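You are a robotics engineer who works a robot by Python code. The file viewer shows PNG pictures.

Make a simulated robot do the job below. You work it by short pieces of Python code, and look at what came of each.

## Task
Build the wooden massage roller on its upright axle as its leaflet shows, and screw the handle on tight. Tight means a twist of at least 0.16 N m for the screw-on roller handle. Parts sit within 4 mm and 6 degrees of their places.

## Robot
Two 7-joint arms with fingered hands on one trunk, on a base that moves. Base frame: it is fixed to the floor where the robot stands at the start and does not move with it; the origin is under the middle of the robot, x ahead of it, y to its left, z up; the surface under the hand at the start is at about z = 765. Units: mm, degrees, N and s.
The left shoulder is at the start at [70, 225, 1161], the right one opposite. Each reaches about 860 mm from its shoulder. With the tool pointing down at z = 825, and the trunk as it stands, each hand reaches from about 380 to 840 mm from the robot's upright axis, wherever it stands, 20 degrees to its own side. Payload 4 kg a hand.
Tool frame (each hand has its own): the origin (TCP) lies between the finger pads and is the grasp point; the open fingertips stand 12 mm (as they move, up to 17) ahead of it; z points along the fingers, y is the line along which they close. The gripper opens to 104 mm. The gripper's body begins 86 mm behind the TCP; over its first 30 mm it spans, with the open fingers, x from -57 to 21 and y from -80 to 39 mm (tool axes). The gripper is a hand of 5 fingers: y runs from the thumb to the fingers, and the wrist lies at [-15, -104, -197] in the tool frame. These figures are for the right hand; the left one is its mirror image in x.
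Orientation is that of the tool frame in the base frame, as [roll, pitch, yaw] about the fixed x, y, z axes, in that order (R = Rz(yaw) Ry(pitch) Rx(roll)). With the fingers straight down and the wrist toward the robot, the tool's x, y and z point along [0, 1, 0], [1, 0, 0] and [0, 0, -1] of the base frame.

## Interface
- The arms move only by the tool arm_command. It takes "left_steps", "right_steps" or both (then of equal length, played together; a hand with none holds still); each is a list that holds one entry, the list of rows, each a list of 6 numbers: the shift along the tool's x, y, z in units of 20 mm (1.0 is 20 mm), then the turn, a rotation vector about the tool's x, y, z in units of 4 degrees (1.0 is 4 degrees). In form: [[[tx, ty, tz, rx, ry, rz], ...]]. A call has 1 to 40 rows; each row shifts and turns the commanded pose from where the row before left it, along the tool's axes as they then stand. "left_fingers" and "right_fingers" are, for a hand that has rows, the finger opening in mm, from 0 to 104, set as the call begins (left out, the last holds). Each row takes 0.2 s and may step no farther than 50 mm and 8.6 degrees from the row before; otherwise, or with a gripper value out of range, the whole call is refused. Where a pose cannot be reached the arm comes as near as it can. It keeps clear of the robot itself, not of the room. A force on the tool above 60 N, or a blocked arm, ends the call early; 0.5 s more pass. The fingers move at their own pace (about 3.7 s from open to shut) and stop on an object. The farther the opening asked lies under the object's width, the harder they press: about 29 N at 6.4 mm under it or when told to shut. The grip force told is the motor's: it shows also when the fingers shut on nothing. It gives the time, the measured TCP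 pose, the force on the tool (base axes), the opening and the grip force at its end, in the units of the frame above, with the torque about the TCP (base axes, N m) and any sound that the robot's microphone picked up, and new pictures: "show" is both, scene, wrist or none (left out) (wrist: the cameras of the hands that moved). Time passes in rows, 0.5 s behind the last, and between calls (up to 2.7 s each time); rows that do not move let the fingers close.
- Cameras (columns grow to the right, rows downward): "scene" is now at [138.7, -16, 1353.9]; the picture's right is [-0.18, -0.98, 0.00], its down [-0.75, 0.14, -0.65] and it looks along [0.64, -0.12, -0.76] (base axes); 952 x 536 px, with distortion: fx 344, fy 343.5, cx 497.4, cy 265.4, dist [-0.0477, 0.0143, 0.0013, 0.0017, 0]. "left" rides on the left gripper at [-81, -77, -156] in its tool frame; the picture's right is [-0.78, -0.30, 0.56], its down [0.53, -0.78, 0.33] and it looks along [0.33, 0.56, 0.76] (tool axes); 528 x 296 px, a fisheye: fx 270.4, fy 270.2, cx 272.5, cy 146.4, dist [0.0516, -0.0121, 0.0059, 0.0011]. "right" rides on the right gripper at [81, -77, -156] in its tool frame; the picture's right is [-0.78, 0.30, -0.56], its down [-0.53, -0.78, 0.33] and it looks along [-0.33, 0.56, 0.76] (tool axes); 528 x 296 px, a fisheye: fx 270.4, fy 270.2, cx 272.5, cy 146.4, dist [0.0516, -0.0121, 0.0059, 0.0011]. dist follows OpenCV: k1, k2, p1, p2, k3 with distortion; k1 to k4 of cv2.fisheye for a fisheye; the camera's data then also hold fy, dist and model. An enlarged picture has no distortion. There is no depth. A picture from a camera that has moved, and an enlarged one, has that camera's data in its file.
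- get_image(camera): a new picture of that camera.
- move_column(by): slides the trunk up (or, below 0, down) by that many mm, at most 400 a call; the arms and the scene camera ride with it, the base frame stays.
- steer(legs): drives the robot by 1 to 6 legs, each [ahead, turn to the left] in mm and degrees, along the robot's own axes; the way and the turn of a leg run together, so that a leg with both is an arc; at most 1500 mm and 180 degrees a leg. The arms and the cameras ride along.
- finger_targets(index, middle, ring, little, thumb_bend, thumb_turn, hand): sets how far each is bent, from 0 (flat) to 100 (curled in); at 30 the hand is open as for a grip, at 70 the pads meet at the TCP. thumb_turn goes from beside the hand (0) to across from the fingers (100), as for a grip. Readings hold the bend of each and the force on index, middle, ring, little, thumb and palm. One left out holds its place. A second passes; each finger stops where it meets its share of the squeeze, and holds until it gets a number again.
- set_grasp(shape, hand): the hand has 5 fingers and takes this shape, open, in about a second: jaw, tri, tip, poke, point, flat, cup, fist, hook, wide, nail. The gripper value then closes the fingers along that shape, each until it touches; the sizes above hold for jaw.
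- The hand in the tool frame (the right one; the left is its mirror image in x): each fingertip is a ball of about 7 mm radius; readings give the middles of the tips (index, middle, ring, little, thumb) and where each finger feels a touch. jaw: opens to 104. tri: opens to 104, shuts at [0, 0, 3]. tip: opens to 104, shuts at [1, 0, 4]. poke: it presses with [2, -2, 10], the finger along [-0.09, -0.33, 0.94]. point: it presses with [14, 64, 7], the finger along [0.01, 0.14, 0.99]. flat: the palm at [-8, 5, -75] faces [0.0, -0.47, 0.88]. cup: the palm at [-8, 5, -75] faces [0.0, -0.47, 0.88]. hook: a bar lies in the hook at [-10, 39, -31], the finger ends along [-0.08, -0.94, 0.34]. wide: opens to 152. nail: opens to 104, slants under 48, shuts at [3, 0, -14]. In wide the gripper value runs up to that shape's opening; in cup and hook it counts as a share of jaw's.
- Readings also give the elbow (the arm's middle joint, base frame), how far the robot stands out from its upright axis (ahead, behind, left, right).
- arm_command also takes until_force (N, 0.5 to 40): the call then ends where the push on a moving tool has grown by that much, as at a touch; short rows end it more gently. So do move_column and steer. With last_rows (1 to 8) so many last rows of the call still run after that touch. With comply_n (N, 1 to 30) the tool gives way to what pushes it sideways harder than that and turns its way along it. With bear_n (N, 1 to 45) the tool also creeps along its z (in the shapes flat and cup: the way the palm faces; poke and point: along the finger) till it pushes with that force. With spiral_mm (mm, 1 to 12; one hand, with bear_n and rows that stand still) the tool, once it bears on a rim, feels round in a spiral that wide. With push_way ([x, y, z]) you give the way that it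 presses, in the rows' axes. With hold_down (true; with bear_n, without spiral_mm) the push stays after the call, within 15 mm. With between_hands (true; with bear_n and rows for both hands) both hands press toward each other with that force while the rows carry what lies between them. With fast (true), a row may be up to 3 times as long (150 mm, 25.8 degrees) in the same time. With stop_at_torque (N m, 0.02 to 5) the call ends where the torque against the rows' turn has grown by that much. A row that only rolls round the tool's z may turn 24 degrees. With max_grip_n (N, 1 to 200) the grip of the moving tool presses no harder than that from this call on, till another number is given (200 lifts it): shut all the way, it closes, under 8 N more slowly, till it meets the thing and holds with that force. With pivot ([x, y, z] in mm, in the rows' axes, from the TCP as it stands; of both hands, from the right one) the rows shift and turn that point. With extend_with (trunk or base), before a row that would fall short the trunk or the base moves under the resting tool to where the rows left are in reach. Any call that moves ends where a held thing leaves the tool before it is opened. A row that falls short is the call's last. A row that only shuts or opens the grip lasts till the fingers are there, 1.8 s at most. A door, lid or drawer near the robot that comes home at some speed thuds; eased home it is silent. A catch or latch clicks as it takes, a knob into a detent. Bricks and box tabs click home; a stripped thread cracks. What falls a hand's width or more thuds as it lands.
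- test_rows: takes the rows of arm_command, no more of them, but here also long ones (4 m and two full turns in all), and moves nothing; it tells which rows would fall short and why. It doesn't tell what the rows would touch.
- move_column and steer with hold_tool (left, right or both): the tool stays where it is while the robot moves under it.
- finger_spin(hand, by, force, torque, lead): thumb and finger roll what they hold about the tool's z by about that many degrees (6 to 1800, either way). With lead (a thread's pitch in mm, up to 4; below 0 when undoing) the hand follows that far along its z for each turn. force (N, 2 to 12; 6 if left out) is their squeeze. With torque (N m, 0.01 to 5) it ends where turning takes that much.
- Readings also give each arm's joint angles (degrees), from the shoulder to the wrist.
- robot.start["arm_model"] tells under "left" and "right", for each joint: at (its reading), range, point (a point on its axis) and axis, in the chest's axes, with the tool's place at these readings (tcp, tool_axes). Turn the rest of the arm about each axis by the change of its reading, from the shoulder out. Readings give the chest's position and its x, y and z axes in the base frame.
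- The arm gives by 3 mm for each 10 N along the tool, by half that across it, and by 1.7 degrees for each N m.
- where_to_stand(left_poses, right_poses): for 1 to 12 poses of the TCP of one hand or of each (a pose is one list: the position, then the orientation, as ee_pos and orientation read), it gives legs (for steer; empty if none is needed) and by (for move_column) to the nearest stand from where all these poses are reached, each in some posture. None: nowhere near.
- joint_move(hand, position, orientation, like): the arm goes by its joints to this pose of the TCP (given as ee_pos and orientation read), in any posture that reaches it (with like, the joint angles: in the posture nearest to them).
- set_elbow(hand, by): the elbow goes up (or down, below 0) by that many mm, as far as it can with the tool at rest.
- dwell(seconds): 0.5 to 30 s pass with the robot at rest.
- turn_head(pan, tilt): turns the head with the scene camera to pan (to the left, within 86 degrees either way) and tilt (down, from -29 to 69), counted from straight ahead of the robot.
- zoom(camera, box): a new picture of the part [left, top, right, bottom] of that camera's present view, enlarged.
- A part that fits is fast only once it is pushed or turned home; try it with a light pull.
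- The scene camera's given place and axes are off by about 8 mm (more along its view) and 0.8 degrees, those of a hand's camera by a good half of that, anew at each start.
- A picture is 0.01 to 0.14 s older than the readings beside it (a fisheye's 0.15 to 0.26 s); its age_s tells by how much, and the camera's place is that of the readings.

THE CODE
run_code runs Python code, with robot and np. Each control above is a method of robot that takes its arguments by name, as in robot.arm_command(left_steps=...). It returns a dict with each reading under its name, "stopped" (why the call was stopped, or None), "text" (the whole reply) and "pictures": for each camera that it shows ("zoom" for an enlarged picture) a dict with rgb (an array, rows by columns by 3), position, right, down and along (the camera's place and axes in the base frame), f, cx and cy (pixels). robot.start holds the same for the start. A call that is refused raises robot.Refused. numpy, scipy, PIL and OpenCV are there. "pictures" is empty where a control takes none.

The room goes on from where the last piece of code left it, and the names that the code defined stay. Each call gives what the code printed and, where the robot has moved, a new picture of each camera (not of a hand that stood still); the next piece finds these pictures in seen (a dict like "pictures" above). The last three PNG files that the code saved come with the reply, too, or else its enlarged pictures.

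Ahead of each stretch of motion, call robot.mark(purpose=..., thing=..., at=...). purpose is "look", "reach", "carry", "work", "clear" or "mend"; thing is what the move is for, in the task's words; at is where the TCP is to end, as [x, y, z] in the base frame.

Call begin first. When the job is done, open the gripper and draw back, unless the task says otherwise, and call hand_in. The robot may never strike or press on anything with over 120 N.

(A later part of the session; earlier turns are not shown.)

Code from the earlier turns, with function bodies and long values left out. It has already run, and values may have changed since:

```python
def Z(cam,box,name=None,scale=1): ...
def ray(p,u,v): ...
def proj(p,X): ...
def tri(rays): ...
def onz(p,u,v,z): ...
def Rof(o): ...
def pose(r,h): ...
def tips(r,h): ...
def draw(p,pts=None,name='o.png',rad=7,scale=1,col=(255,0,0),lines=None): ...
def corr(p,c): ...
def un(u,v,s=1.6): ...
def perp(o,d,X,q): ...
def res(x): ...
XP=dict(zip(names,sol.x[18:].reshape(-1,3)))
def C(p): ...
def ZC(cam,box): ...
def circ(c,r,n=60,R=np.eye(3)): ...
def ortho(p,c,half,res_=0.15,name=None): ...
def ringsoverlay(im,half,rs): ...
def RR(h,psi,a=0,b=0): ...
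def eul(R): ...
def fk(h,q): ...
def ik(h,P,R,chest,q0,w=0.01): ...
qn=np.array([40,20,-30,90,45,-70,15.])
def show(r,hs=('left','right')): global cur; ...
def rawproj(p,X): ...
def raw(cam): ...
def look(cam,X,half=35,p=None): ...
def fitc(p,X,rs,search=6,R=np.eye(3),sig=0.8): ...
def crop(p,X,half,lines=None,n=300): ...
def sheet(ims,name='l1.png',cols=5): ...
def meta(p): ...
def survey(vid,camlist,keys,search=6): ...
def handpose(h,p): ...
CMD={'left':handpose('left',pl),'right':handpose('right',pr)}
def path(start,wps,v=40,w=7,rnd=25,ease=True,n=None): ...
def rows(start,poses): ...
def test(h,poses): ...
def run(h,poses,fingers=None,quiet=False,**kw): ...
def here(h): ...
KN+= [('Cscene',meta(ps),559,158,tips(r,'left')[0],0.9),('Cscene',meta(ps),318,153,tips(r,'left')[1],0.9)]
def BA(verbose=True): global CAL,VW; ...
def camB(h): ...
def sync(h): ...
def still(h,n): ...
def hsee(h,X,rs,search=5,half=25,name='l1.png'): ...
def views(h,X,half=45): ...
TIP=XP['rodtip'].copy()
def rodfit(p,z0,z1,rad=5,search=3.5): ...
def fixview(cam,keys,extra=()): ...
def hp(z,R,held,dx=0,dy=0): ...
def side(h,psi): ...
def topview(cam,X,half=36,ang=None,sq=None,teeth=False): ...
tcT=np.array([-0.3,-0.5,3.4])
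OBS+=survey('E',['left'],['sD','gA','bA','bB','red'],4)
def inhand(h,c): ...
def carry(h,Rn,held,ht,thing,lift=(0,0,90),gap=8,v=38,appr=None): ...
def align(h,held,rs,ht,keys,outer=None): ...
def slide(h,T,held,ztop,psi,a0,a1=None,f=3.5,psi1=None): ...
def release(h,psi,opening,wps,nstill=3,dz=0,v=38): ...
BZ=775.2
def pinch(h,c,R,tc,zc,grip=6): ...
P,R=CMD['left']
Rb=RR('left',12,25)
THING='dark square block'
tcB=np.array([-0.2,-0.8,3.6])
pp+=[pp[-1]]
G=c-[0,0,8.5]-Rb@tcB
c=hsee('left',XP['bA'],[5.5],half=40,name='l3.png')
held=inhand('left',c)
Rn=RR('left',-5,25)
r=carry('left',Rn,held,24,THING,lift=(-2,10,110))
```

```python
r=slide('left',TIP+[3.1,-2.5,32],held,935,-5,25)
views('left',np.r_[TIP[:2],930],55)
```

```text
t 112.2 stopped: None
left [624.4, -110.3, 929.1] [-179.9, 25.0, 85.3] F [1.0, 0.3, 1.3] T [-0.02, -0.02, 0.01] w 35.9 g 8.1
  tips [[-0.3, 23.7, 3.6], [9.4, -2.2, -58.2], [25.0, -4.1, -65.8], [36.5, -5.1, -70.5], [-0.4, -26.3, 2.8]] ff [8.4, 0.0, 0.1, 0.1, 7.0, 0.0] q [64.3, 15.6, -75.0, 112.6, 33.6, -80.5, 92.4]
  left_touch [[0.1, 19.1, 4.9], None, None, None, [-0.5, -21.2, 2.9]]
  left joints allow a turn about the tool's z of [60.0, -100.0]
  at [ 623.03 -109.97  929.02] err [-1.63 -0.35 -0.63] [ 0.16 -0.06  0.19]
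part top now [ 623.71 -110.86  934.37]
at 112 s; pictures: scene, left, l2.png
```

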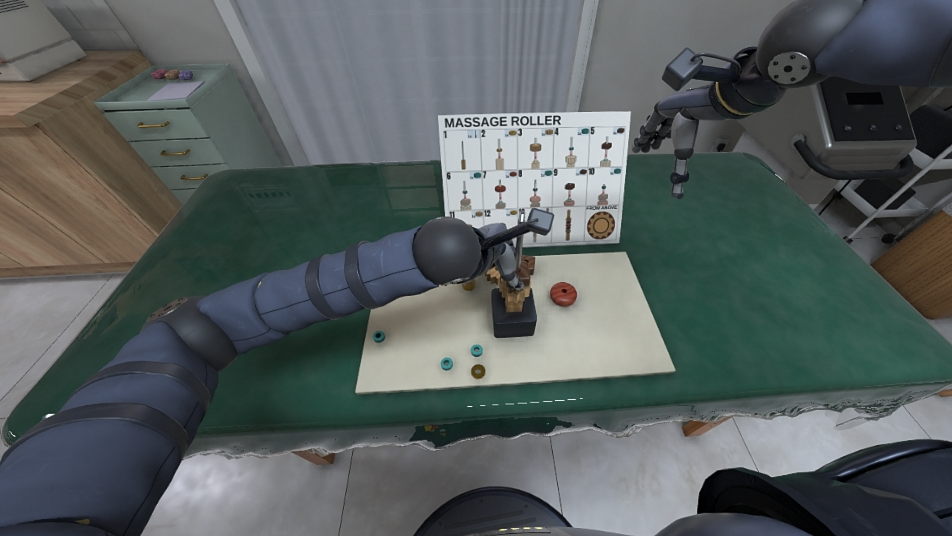

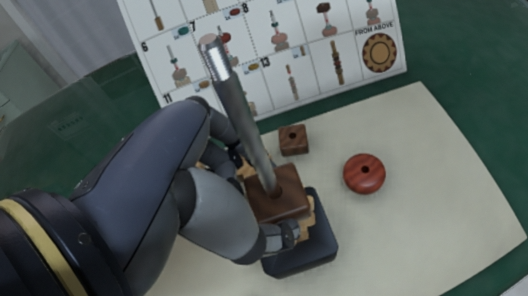

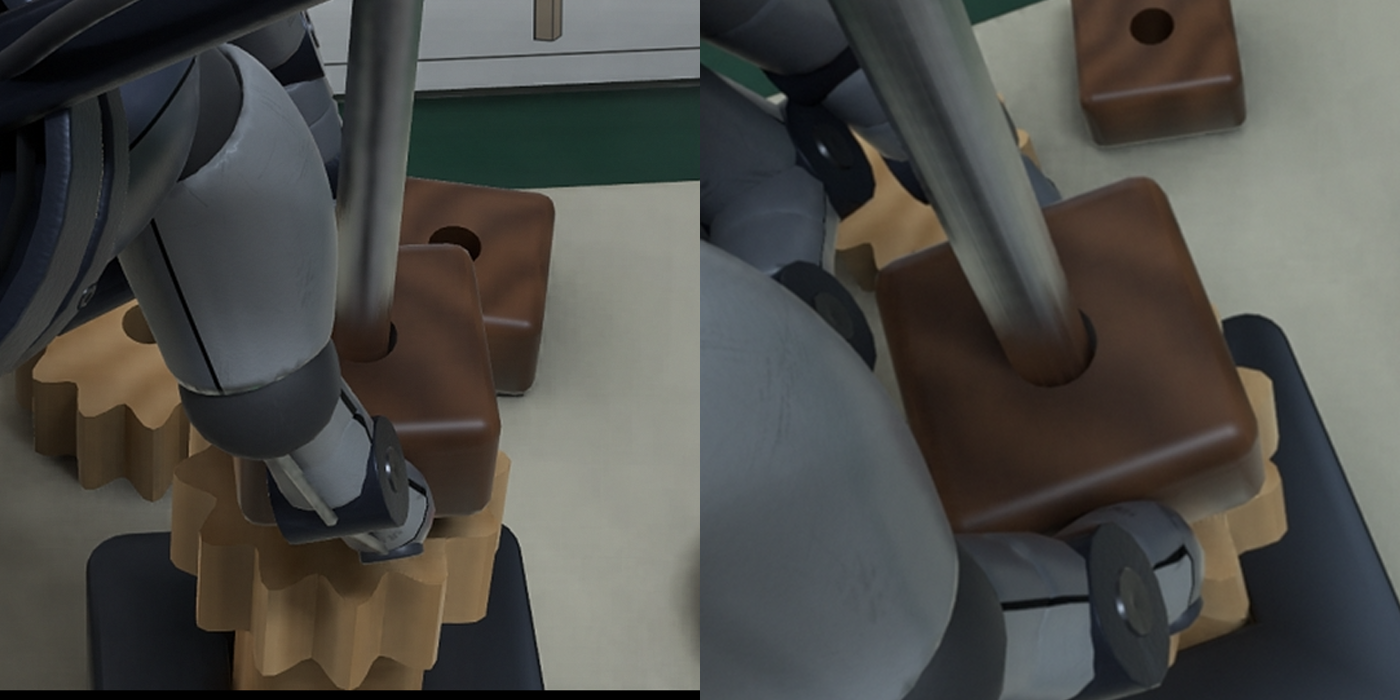

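```python
def reach_small(h,k,Rs,opening=33):
    G=np.r_[XP[k][:2],BZ+10.3]-Rs@tcT
    robot.mark(purpose='reach',thing=THING,at=list(G));sync(h)
    pp=path(CMD[h],[(G+[0,0,40],Rs),(G+[0,0,5],Rs)],v=28);pp+=[pp[-1]]*2
    r=run(h,pp,fingers=opening)
    return hsee(h,XP[k],[5.5],half=30,name='l3.png')
P,R=CMD['left'];Rs=RR('left',-42,21)
G=np.r_[XP['sC'][:2],BZ+10.3]-Rs@tcT
r=release('left',-5,54,[(P+side('left',-5)*56+[0,0,14],R),(G+[-3,6,125],Rs)],nstill=3)
THING='teal spacer'
c=reach_small('left','sC',Rs)
views('left',XP['sC'],55)
sheet([topview('scene',np.r_[TIP[:2],935],36,-5,20),crop(look('scene',np.r_[TIP[:2],910],50),np.r_[TIP[:2],910],50,None,400)])
```

```text
t 115.8 stopped: None
left [563.9, -25.9, 912.5] [179.8, 20.9, 48.2] F [0.0, 0.2, -0.6] T [-0.02, -0.03, 0.0] w 53.8 g 0.0
  tips [[0.0, 34.2, 3.4], [8.8, -4.2, -47.6], [25.3, -7.2, -56.0], [35.7, -7.0, -62.4], [0.0, -35.2, 2.9]] ff [0.0, 0.0, 0.0, 0.1, 0.0, 0.0] q [64.8, 36.6, -75.1, 121.2, 62.0, -58.9, 47.8]
  left joints allow a turn about the tool's z of [200.0, -130.0]
  at [562.92 -23.61 912.82] err [-3.14  0.38 -0.75] [-0.   -0.18  0.35]
t 117.7 stopped: None
left [570.8, -29.0, 792.4] [-179.8, 21.0, 48.4] F [0.5, 0.1, 0.2] T [0.02, 0.0, -0.03] w 32.8 g 0.0
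  tips [[-1.1, 22.6, 3.6], [8.8, -4.2, -47.6], [25.3, -7.1, -55.1], [35.5, -7.3, -61.2], [-0.8, -23.3, 2.8]] ff [0.0, 0.1, 0.0, 0.1, 0.1, 0.1] q [53.5, 34.6, -81.8, 110.5, 51.1, -46.7, 42.3]
  left_mean force [-0.43, 0.34, 0.03]
  right_mean force [-0.02, -0.01, 0.15]
  left joints allow a turn about the tool's z of [190.0, -140.0]
  at [571.21 -29.27 792.71] err [ 2.15  0.71 -0.86] [-0.02 -0.08  0.33]
seen [569.13 -31.46 785.03] 1.73 in tool [-0.07 -0.1   8.25]
at 118 s; pictures: scene, left, l3.png, l2.png, l1.png
```

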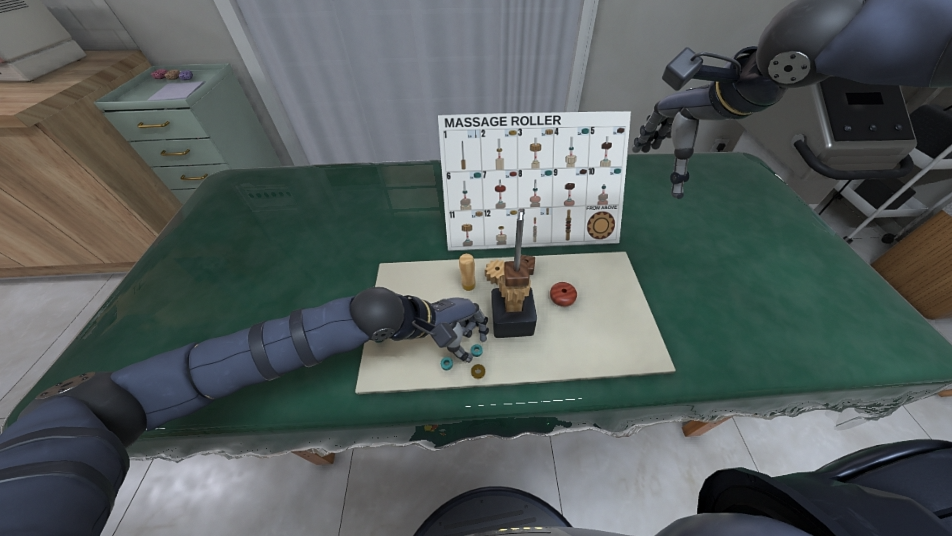

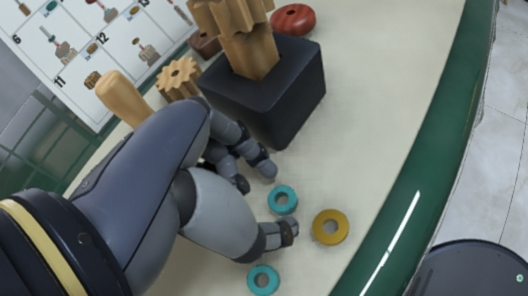

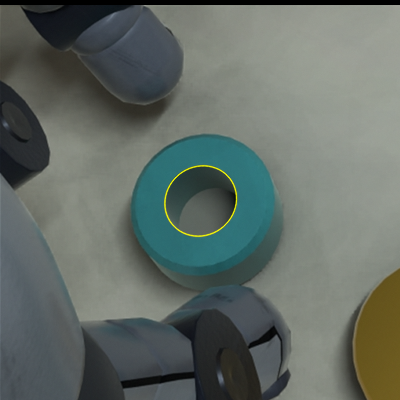

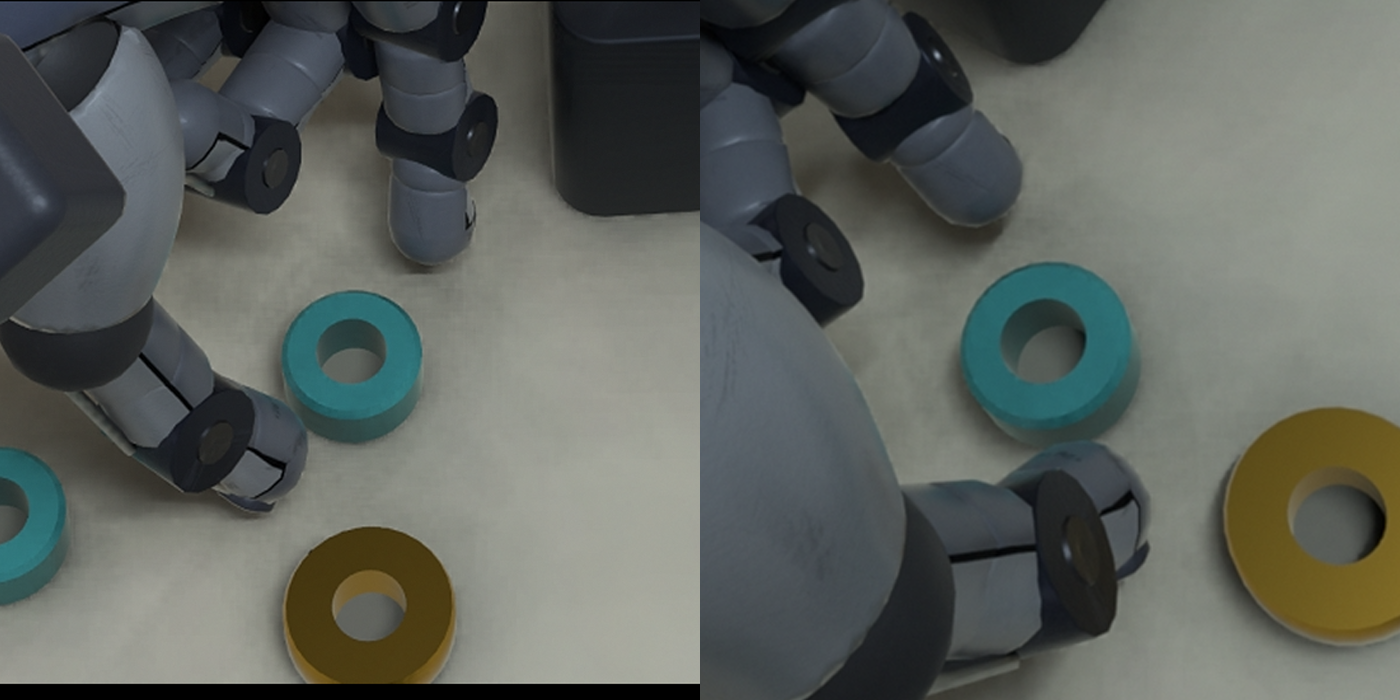

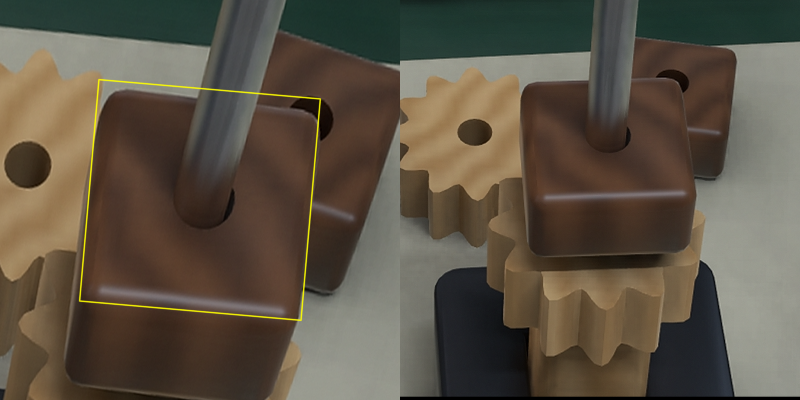

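```python
r=pinch('left',c,Rs,np.array([0.0,-0.8,3.6]),BZ+10)
c=hsee('left',XP['sC'],[5.5],half=30,name='l3.png')
if r['left_grasp_force']>4.5 and 15<r['left_width']<22:
    held=inhand('left',c)+[0,-0.3,-0.3];Rn=RR('left',-50,21);STACK=935
    r=carry('left',Rn,held,10,THING,lift=(-2,3,100))
    if r and not r['stopped']: T,off=align('left',held,[5.5],10,['red','bB'],11)
```

```text
t 119.2 stopped: stopped in row 5 (left hand): the force on the tool changed by as much as was asked; the commanded pose now lies on the row's line, as far along as the tool got
left [569.5, -32.4, 789.4] [-179.8, 21.0, 48.4] F [-0.1, 0.8, 1.0] T [-0.01, 0.03, 0.0] w 33.2 g 0.3
  tips [[-1.1, 22.6, 3.6], [8.8, -4.2, -47.6], [25.3, -7.1, -55.1], [35.5, -7.3, -61.2], [-0.8, -23.3, 2.8]] ff [0.1, 0.1, 0.0, 0.0, 0.5, 0.0] q [53.0, 34.1, -81.9, 110.1, 50.4, -46.6, 42.5]
  left_touch [None, None, None, None, [6.5, -25.6, 10.7]]
  left joints allow a turn about the tool's z of [190.0, -140.0]
  stopped in row 5 (left hand) the force on the tool changed by as much as was asked; the commanded pose now lies on the row's line, as far along as the tool got
  at [569.35 -32.08 788.64] err [-1.24 -1.04  3.58] [0.07 0.01 0.2 ]
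t 121.8 stopped: None
left [571.7, -31.0, 788.8] [-179.7, 21.0, 48.4] F [-1.1, 0.6, 2.7] T [0.03, 0.05, 0.01] w 17.4 g 6.1
  tips [[-0.1, 15.1, 4.3], [8.3, -2.4, -58.6], [25.1, -5.2, -64.4], [37.4, -5.4, -70.1], [-0.5, -17.3, 2.9]] ff [5.1, 0.0, 0.0, 0.1, 7.2, 0.0] q [53.0, 34.3, -81.9, 110.1, 50.7, -46.6, 42.3]
  left_mean force [-0.62, 0.57, 2.65]
  left_touch [[0.6, 10.6, 3.8], None, None, None, [1.3, -13.8, 5.5]]
  right_mean force [-0.11, 0.13, 0.14]
  left joints allow a turn about the tool's z of [190.0, -140.0]
  at [568.33 -30.73 790.7 ] err [-1.1   1.5   1.68] [0.01 0.07 0.31]
seen [568.58 -32.21 785.03] 1.53 in tool [1.16 1.18 5.63]
t 125.3 stopped: None
left [627.3, -109.4, 1084.0] [-179.7, 21.0, 40.5] F [-0.7, 0.9, -0.7] T [-0.01, 0.02, -0.02] w 18.1 g 2.8
  tips [[-0.1, 15.1, 4.3], [7.7, -3.0, -54.1], [24.6, -6.0, -61.4], [36.4, -7.1, -67.4], [-0.5, -17.3, 2.9]] ff [2.7, 0.0, 0.0, 0.1, 2.8, 0.0] q [86.1, 16.0, -66.6, 94.3, 86.3, -70.9, 34.6]
  left_mean force [0.38, -0.19, -0.35]
  left_touch [[-0.6, 9.3, 4.2], None, None, None, [-0.9, -12.0, 3.5]]
  right_mean force [0.17, -0.16, 0.1]
  left joints allow a turn about the tool's z of [110.0, -130.0]
  at [ 628.22 -109.72 1084.61] err [ 2.81 -0.43 -2.24] [-0.01  0.08  0.47]
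left red [-0.9  -0.65  0.  ] 1.87
left bB [-0.85 -0.3   0.  ] 1.51
view corr [-0.52  0.15  0.26 -0.01 -0.04  0.03] 0.8582604208928909
hand [ 2.86 -0.88 15.76] 1.54 scene [ 4.21 -0.83 15.76] 1.83
tri [ 3.19 -0.44 16.58] [0.1, 0.1]
rod lat [0.61 0.79 0.  ] -0.55 [0.26 0.96 0.  ] 0.2 lateral offset [ 3.84 -0.93]
at 125 s; pictures: scene, left, l3.png, l1.png
```

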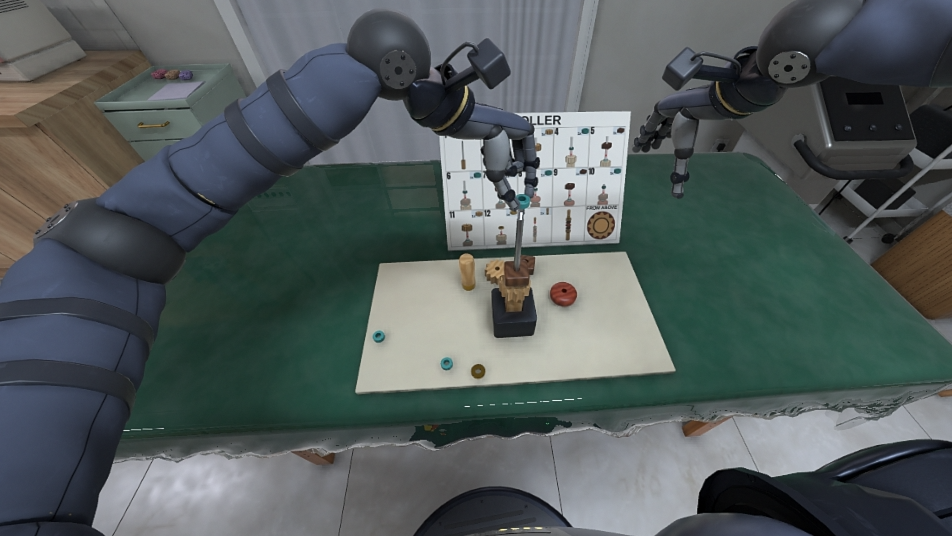

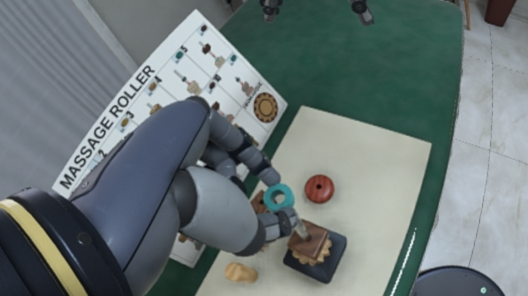

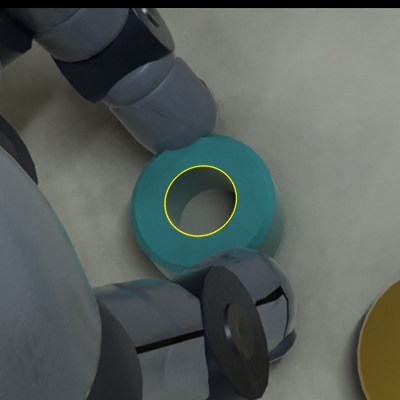

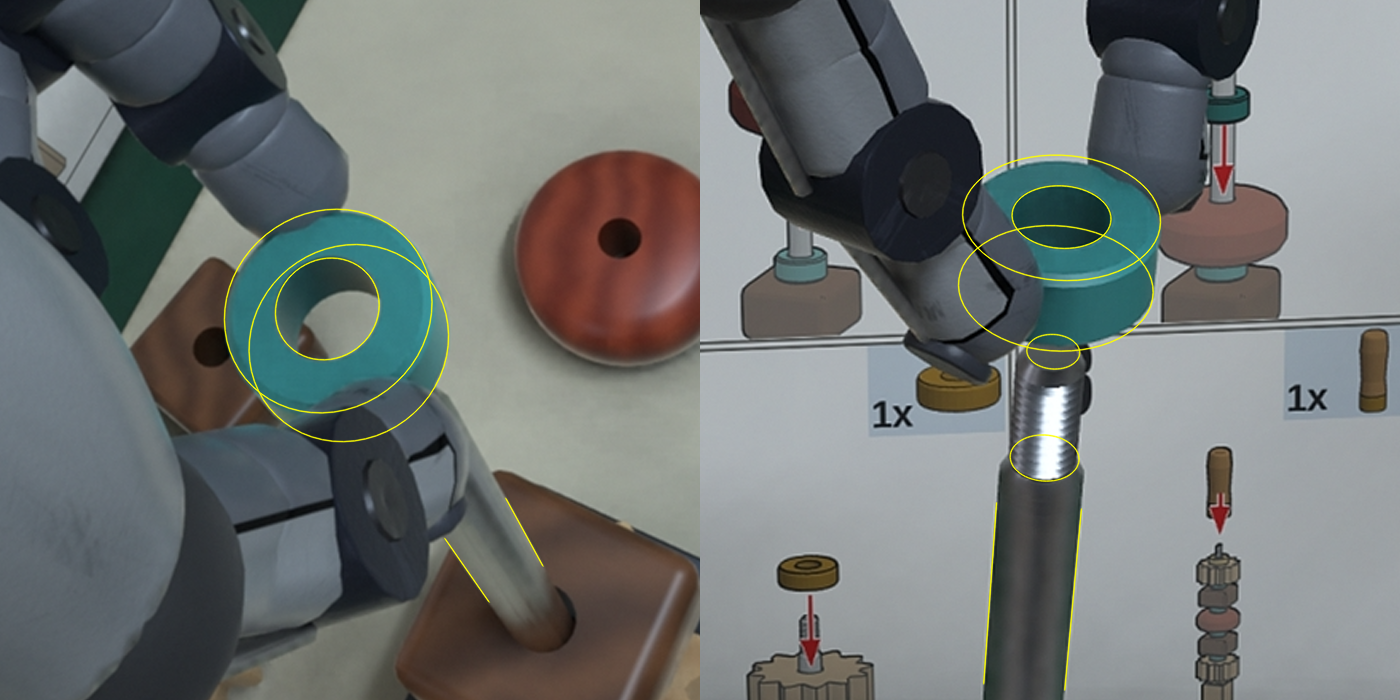

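```python
held=np.array([-0.3,-0.3,3.6])
r=slide('left',TIP+[3.7,-0.8,16.5],held,946,-50,21,23,f=3)
views('left',np.r_[TIP[:2],945],50)
```

```text
t 131.8 stopped: None
left [623.7, -108.4, 950.0] [180.0, 22.9, 40.4] F [1.1, 0.1, 0.8] T [0.0, -0.03, 0.01] w 15.5 g 3.0
  tips [[-1.2, 15.9, 3.9], [7.7, -3.0, -54.1], [24.6, -6.0, -61.4], [36.8, -6.9, -65.6], [0.3, -17.3, 3.1]] ff [3.4, 0.0, 0.0, 0.0, 2.9, 0.1] q [71.9, 19.4, -73.6, 97.9, 76.1, -59.4, 32.2]
  left_touch [[-0.3, 10.4, 3.5], None, None, None, [0.4, -11.5, 5.0]]
  left joints allow a turn about the tool's z of [120.0, -150.0]
  at [ 622.63 -108.73  949.55] err [-4.2   0.92  0.36] [ 0.03 -0.25  0.51]
part top now [ 621.17 -109.59  946.35]
at 132 s; pictures: scene, left, l2.png
```

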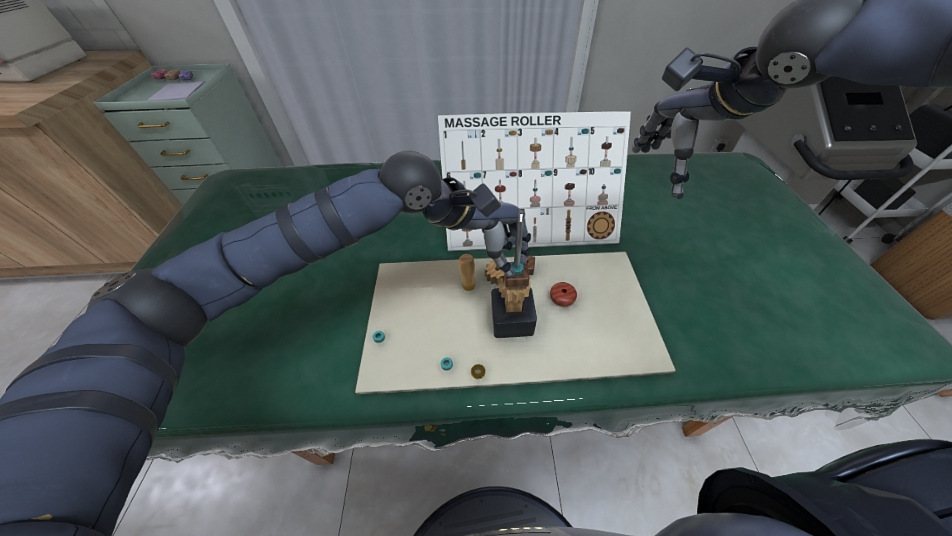

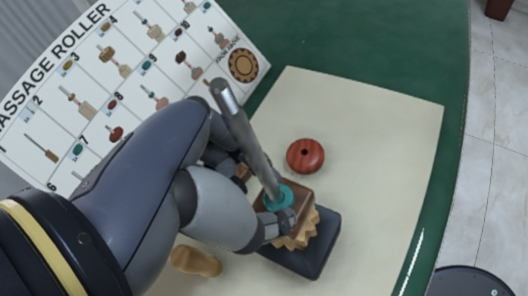

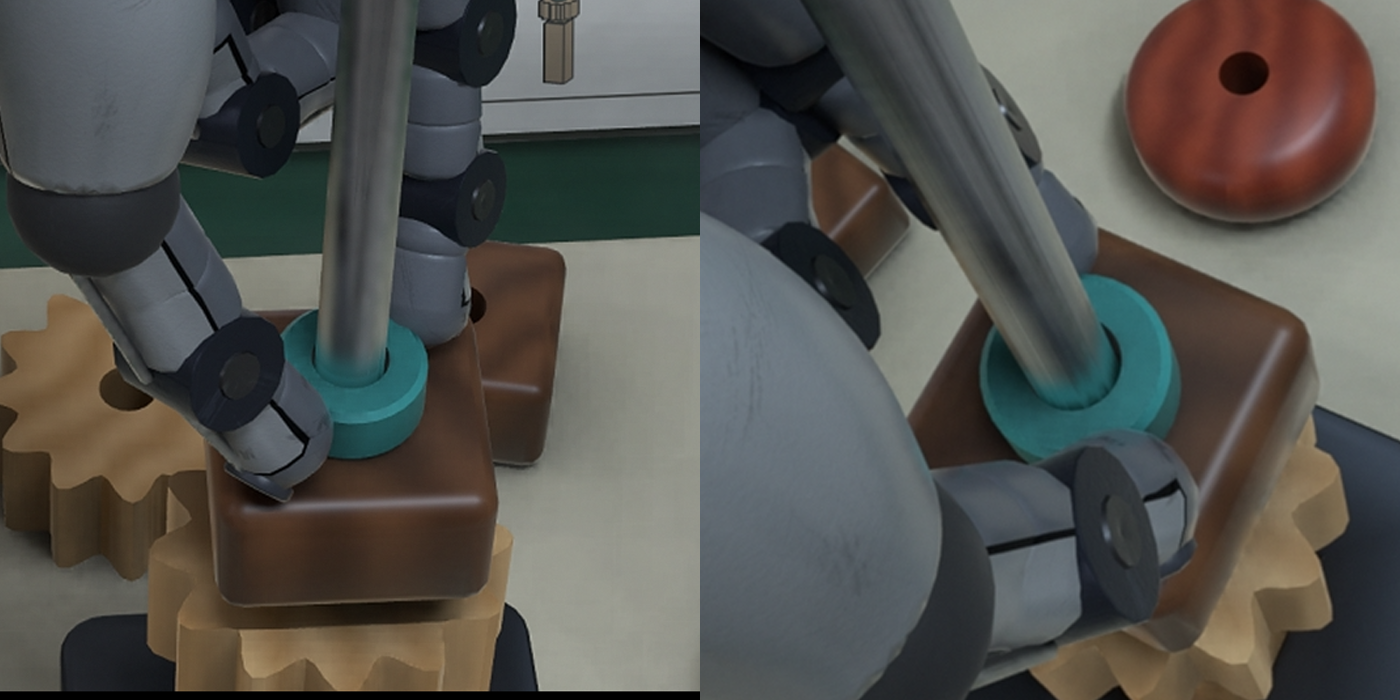

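```python
P,R=CMD['left'];RsA=RR('left',-50,21)
G=np.r_[XP['sA'][:2],BZ+10.3]-RsA@tcT
sync('left');P,R=CMD['left']
r=release('left',-50,34,[(P+side('left',-50)*30+[0,0,18],R),(np.array([640,60,915.]),RsA),(G+[0,-3,50],RsA),(G+[0,0,9],RsA)],nstill=2,dz=-0.7,v=42)
CMD['right']=here('right')
Rr=RR('right',20,23)
Gr=XP['red']-[0,0,12]-Rr@np.array([0.2,-0.8,3.6])
pp=path(CMD['right'],[(Gr+[0,-12,90],Rr),(Gr+[0,0,30],Rr)],v=36)
test('right',pp)
ch_=np.array(cur['chest position']);q0=np.array(cur['right_joint angles'])
for like in (qn,np.array([40,50,-40,100,70,-60,10.])):
    q1,e,pts=ik('right',Gr+[0,-15,110],Rr,ch_,like);print(q1,e,pts[3])
    for t in np.linspace(0,1,6):
        p_,R_,pts=fk('right',q0+(q1-q0)*t);print((p_+ch_).round(0),(p_+ch_+R_@[81,-77,-156]).round(0),(pts[3]+ch_).round(0))
```

```text
t 135.7 stopped: None
left [625.9, 152.9, 798.7] [-179.7, 21.0, 40.4] F [0.4, 0.0, -0.2] T [-0.06, 0.01, -0.03] w 31.6 g 0.0
  tips [[-1.1, 24.8, 4.3], [9.0, -4.3, -48.3], [25.1, -7.8, -55.7], [35.6, -8.2, -62.6], [0.2, -25.5, 2.4]] ff [0.0, 0.1, 0.0, 0.1, 0.1, 0.1] q [50.3, 53.6, -69.1, 98.6, 94.4, -48.6, -12.7]
  left joints allow a turn about the tool's z of [150.0, -180.0]
  at [625.86 153.42 798.47] err [-2.07  0.33  0.9 ] [0.25 0.21 0.36]
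right hand would fall short: row 10 (row 10: joint 1, 5 at its end (1 is at the shoulder); short by 11.0 mm and 0.0 degrees; another posture of the arm reaches the last pose; with extend_with the robot looks for a place from which the rows are in reach)
right fingertips at the last pose, as now bent (base frame): [[716.0, -202.0, 818.0], [722.0, -216.0, 811.0], [728.0, -232.0, 808.0], [733.0, -253.0, 819.0], [608.0, -247.0, 817.0]]
[ 21.42  41.49  -6.93 107.71  67.64 -80.55  10.48] 0.0018227448151530738 [ 330.12 -441.08  936.65]
[ 666. -326. 1085.] [ 589. -245. 1241.] [ 293. -473. 1367.]
[ 652. -390. 1066.] [ 577. -315. 1226.] [ 257. -528. 1287.]
[ 640. -416. 1020.] [ 567. -355. 1186.] [ 241. -553. 1191.]
[ 639. -398.  965.] [ 567. -358. 1138.] [ 250. -546. 1090.]
[ 650. -337.  920.] [ 575. -323. 1096.] [ 282. -507. 1002.]
[ 664. -243.  900.] [ 587. -256. 1076.] [ 330. -441.  937.]
[ 33.38  61.71 -33.75 107.72  80.84 -58.62  17.03] 0.0009415131997767129 [ 326.08 -509.61 1031.39]
[ 666. -326. 1085.] [ 589. -245. 1241.] [ 293. -473. 1367.]
[ 652. -394. 1066.] [ 578. -319. 1227.] [ 253. -519. 1308.]
[ 640. -419. 1022.] [ 569. -359. 1190.] [ 235. -546. 1234.]
[ 640. -398.  968.] [ 569. -361. 1143.] [ 242. -554. 1156.]
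[ 651. -336.  924.] [ 577. -324. 1101.] [ 274. -542. 1085.]
[ 664. -243.  900.] [ 587. -256. 1076.] [ 326. -510. 1031.]
at 136 s; pictures: scene, left
```

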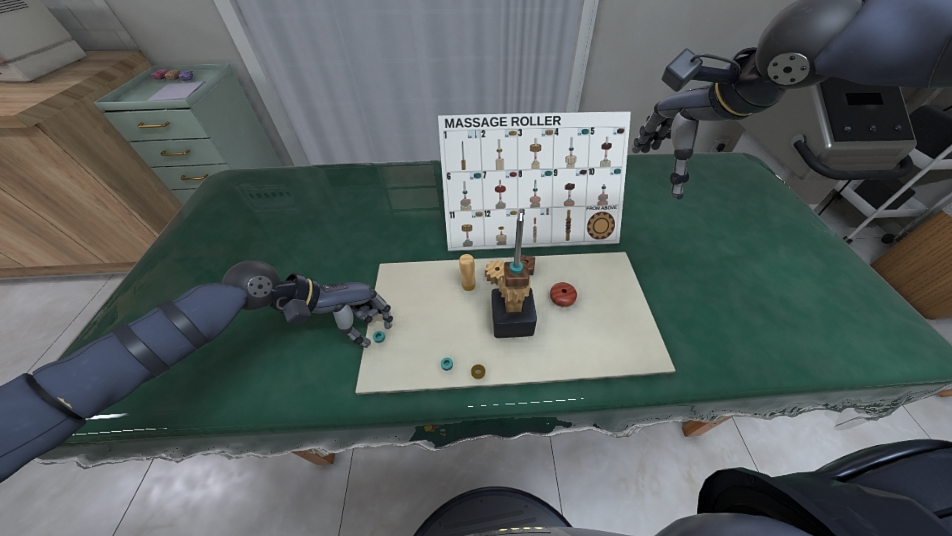

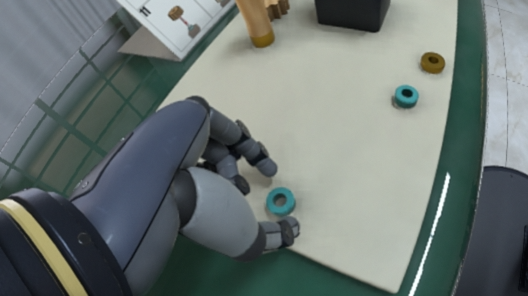

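```python
THING='red round roller'
Rr=RR('right',25,23);tcR=np.array([0.2,-0.8,3.6])
Gr=XP['red']-[0,0,12]-Rr@tcR
robot.mark(purpose='reach',thing=THING,at=list(Gr))
r=robot.set_grasp(shape='tip',hand='right')
q1,e,pts=ik('right',Gr+[0,-8,75],Rr,ch_,np.array([40,40,-38,100,65,-62,10.]));print(q1,e)
r=robot.joint_move(hand='right',position=[float(x) for x in Gr+[0,-8,75]],orientation=[float(x) for x in eul(Rr)],like=[float(x) for x in q1]);show(r,'right')
CMD['right']=(Gr,Rr);sync('right');print(here('right'))
```

```text
[ 28.15  55.45 -29.25 103.48  80.   -61.22   7.44] 0.0013355208336279826
t 139.9 stopped: None
right [663.6, -235.3, 864.2] [-179.9, -23.0, 115.1] F [0.4, 0.1, -1.2] T [-0.03, -0.06, 0.01] w 97.4 g 0.1
  tips [[-0.4, 57.4, 2.3], [-8.7, -4.8, -46.8], [-24.6, -6.7, -54.9], [-37.1, -7.5, -61.8], [0.5, -59.4, 2.2]] ff [0.0, 0.1, 0.0, 0.0, 0.0, 0.0] q [28.2, 54.9, -28.8, 103.3, 79.7, -62.0, 7.3]
(array([ 663.75, -235.81,  865.07]), array([[-0.39,  0.91, -0.16],
       [ 0.83,  0.42,  0.35],
       [ 0.39,  0.  , -0.92]]))
at 141 s; pictures: scene, right
```

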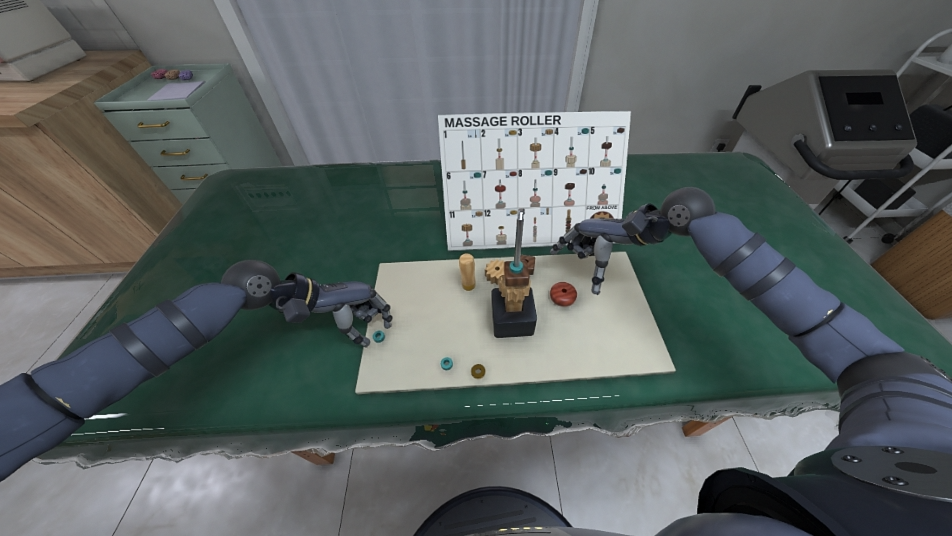

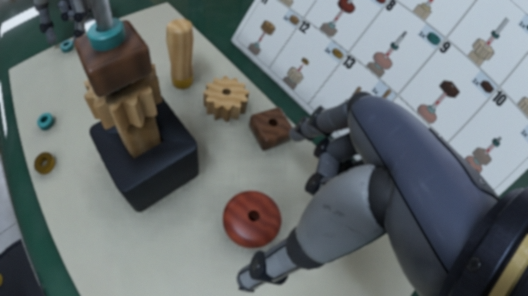

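```python
c=hsee('right',XP['red'],[5.5],half=40,name='l3.png')
Gr=c-[0,0,11.5]-Rr@tcR
pp=path(CMD['right'],[(Gr+[0,0,30],Rr),(Gr+[0,0,2],Rr)],v=22);pp+=[pp[-1]]*2
r=run('right',pp,fingers=70)
new=survey('F',['right'],['red','bB','gB'],4)
c=hsee('right',XP['red'],[5.5],half=40,name='l3.png')
pF=look('right',XP['red']-[0,0,8],60);draw(C(pF),tips(r,'right'),'l2.png',scale=1.5,rad=6.5)
pS=look('scene',XP['red'],60);draw(C(pS),tips(r,'right'),'l3.png',rad=6.5)
```

```text
seen [ 663.13 -226.6   799.06] 1.83 in tool [-17.74   3.28  64.17]
t 145.7 stopped: None
right [664.7, -227.8, 792.3] [-179.9, -23.0, 115.0] F [0.1, -0.1, 0.0] T [0.03, -0.01, 0.0] w 72.9 g 0.0
  tips [[0.1, 42.3, 4.0], [-8.7, -3.0, -46.6], [-25.3, -7.1, -55.8], [-35.2, -8.5, -62.2], [0.3, -42.8, 2.2]] ff [0.1, 0.0, 0.0, 0.0, 0.0, 0.0] q [23.4, 50.6, -31.5, 97.5, 76.4, -55.3, 1.7]
  left_mean force [0.0, -0.1, 0.22]
  right_mean force [0.03, 0.01, -0.36]
  right joints allow a turn about the tool's z of [170.0, -160.0]
  at [ 664.19 -226.17  793.72] err [-0.34  1.54  0.92] [0.05 0.01 0.04]
0 right red [0.8 2.9 0. ] 1.9
1 right bB [2.1  3.65 0.  ] 2.03
2 right gB [1.85 4.25 0.  ] 2.09
seen [ 663.33 -223.75  799.06] 1.69 in tool [ 4.44  0.24 -3.92]
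at 146 s; pictures: scene, right, l1.png, l2.png, l3.png
```

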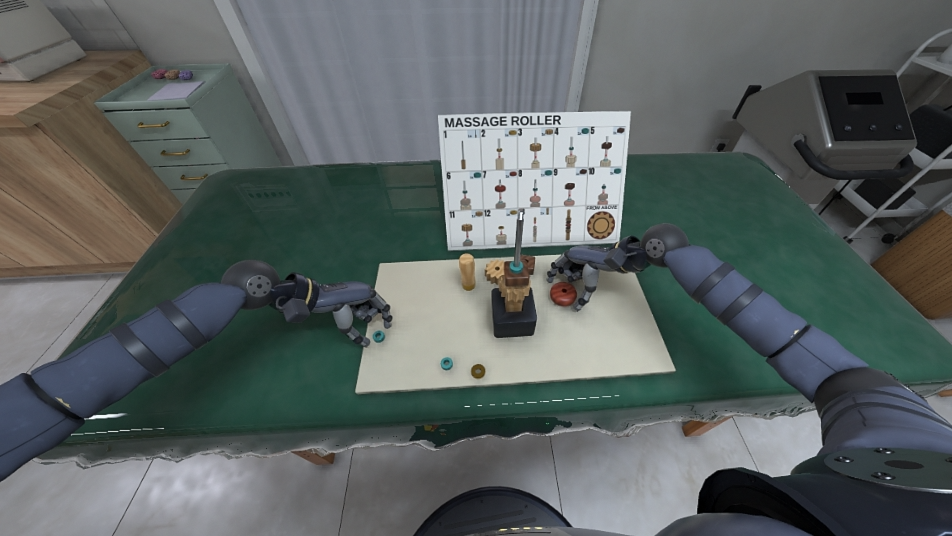

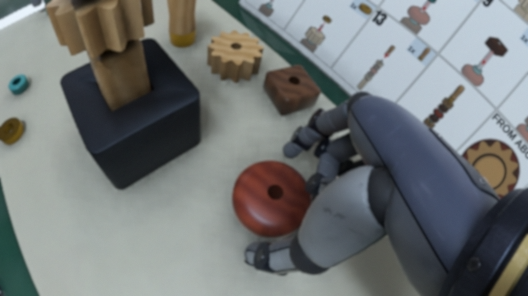

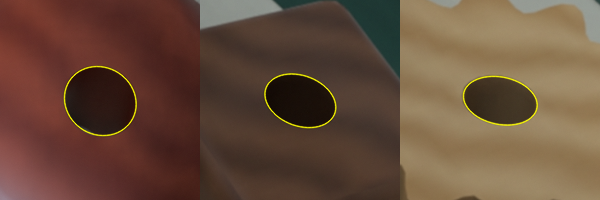

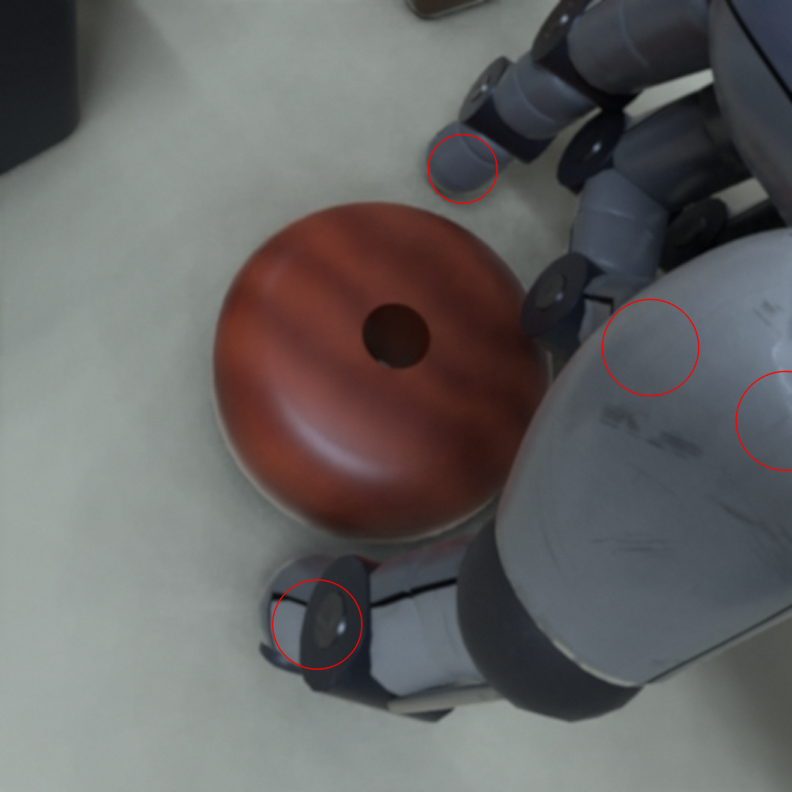

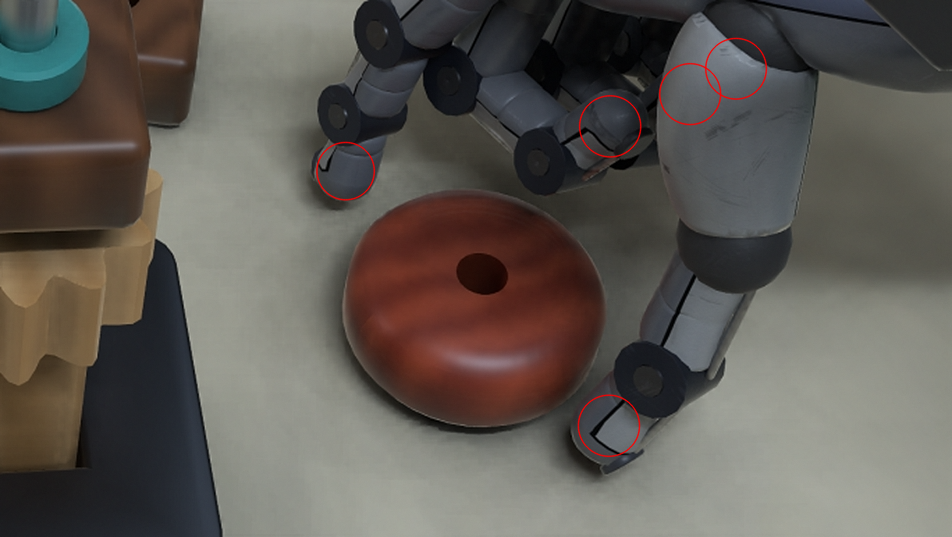

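```python
OBS+=new
Pc,Rc=handpose('right',pF);tt=Pc+np.array(r['right_fingertips'])@Rc.T
KN+=[('Ftips_scene',meta(pF),*un(460,163,1.5),tt[0],0.7),('Ftips_scene',meta(pF),*un(308,614,1.5),tt[4],1.2)]
BA();TIP=XP['rodtip'].copy()
c=hsee('right',XP['red'],[5.5],half=40,name='l3.png')
Gr=c-[0,0,11.5]-Rr@tcR;print(Gr-CMD['right'][0])
```

```text
{'scene': array([  0.64,   0.33, -27.88,  -0.04,   0.07,  -0.81]), 'left': array([-0.77, -0.5 , -2.69,  0.14, -0.19, -0.23]), 'right': array([-2.32,  1.2 ,  2.97,  0.27, -0.61,  0.26])} 30.20126592832189 1.8911868928765112
{'Aleft': array([-0.3 ,  0.32, -0.02, -0.03, -0.04, -0.02]), 'Aright': array([ 0.48, -0.08, -0.33,  0.07,  0.01, -0.06]), 'Ascene': array([ 0.09,  0.02,  0.07, -0.01,  0.02, -0.  ]), 'Bleft': array([ 0.66,  0.3 ,  0.05, -0.05,  0.06, -0.01]), 'Bright': array([-0.62, -0.23,  0.18, -0.01, -0.03,  0.04]), 'Bscene': array([-0.02, -0.02, -0.05,  0.  , -0.  , -0.  ]), 'Cleft': array([-0.6 , -0.39, -0.67,  0.07, -0.01,  0.02]), 'Cscene': array([-0.03,  0.  ,  0.01,  0.  , -0.01, -0.  ]), 'Dleft': array([ 0.13, -0.21,  0.97,  0.01, -0.05, -0.04]), 'Dright': array([-0.62, -0.21,  0.12, -0.01, -0.03,  0.05]), 'Dscene': array([-0.03, -0.01, -0.04,  0.  , -0.  ,  0.  ]), 'Eleft': array([ 0.09, -0.03, -0.36,  0.01,  0.04,  0.03]), 'Fright': array([ 0.77,  1.13,  0.03, -0.08,  0.03, -0.01]), 'Ftips_scene': array([-0.02, -0.14,  0.01,  0.01, -0.  , -0.  ])}
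wA [536.5  105.66 784.87]
wB [526.21 -27.62 784.85]
sA [625.63 152.51 786.8 ]
sB [549.52  26.91 786.8 ]
sC [566.91 -30.31 786.8 ]
sD [689.41  17.54 786.81]
gA [764.56  48.02 800.78]
gB [742.58 -99.24 800.79]
bA [654.56 -43.42 800.76]
bB [ 753.1  -165.61  800.79]
red [ 661.51 -225.7   800.76]
rodtip [ 624.77 -110.12 1064.13]
rodbase [ 624.8  -110.3   872.12]
htop [722.79 -33.95 867.62]
seen [ 661.91 -224.    800.76] 1.72 in tool [ 5.45 -1.15 -5.34]
[-0.89  1.06 -1.22]
at 146 s; pictures: l3.png
```

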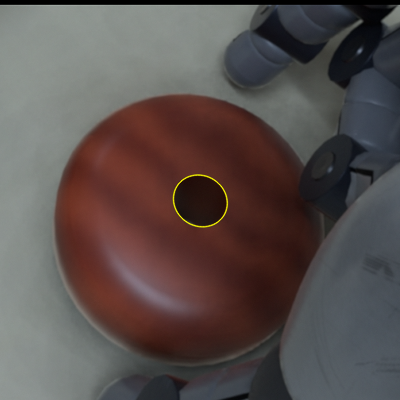

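```python
r=run('right',[(Gr,Rr)]*6,fingers=0,max_grip_n=8)
c=hsee('right',XP['red'],[5.5],half=40,name='l3.png')
if r['right_grasp_force']>6 and 48<r['right_width']<58:
    held=inhand('right',c);Rn=RR('right',25,23);STACK=946
    r=carry('right',Rn,held,24,THING,lift=(0,0,100))
    if r and not r['stopped']: T,off=align('right',held,[5.5],24,['sB','wB','gB'],28)
```

```text
t 147.4 stopped: None
right [663.5, -225.8, 790.5] [-179.9, -23.0, 115.0] F [-0.2, -0.1, 0.1] T [-0.01, 0.0, -0.03] w 50.9 g 7.9
  tips [[0.5, 31.9, 4.8], [-9.7, -2.8, -48.3], [-24.6, -7.0, -56.4], [-37.4, -7.7, -64.3], [0.7, -34.4, 2.7]] ff [5.3, 0.0, 0.0, 0.0, 5.2, 0.0] q [23.3, 50.5, -31.6, 97.7, 76.2, -55.1, 1.9]
  left_mean force [0.11, 0.13, -0.03]
  right_mean force [0.1, 0.17, 0.07]
  right_touch [[-0.2, 26.8, 5.1], None, None, None, [-0.1, -28.0, 3.4]]
  right joints allow a turn about the tool's z of [170.0, -160.0]
  at [ 663.84 -225.87  791.85] err [ 0.53 -0.76 -0.65] [-0.08 -0.05  0.11]
seen [ 663.51 -224.9   800.76] 1.72 in tool [ 4.4   0.11 -7.82]
t 151.2 stopped: None
right [625.0, -111.2, 1085.9] [-180.0, -23.0, 115.1] F [0.0, 0.1, 0.3] T [0.0, 0.0, -0.01] w 49.5 g 8.2
  tips [[0.5, 31.9, 4.8], [-8.7, -1.8, -58.9], [-24.8, -4.7, -65.7], [-37.0, -6.2, -70.2], [0.4, -32.7, 2.8]] ff [7.3, 0.1, 0.0, 0.0, 7.4, 0.0] q [62.6, 42.6, -33.6, 117.9, 79.5, -89.3, 44.1]
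  left_mean force [0.49, -0.07, -0.2]
  right_mean force [0.04, 0.26, -0.77]
  right_touch [[-1.0, 27.8, 3.9], None, None, None, [0.0, -27.7, 3.7]]
  right joints allow a turn about the tool's z of [170.0, -190.0]
  at [ 623.84 -111.52 1085.89] err [-1.25 -0.44 -1.32] [-0.02  0.01  0.15]
right sB [-0.7 -1.2  0. ] 1.48
right wB [-0.55 -1.2   0.  ] 1.5
right gB [2.9  0.45 0.  ] 0.25
view corr [-0.19 -0.69  0.18  0.05 -0.    0.03] 0.8324759141603085
hand [-0.15 -0.19 30.68] 1.33 scene [ 1.95 -0.09 30.68] 1.97
tri [-0.39  0.46 32.45] [0.1, 0.1]
rod lat [-0.25  0.97  0.  ] -3.5 [0.26 0.96 0.  ] 0.4 lateral offset [-6.42  1.78]
at 151 s; pictures: scene, right, l3.png, l1.png
```

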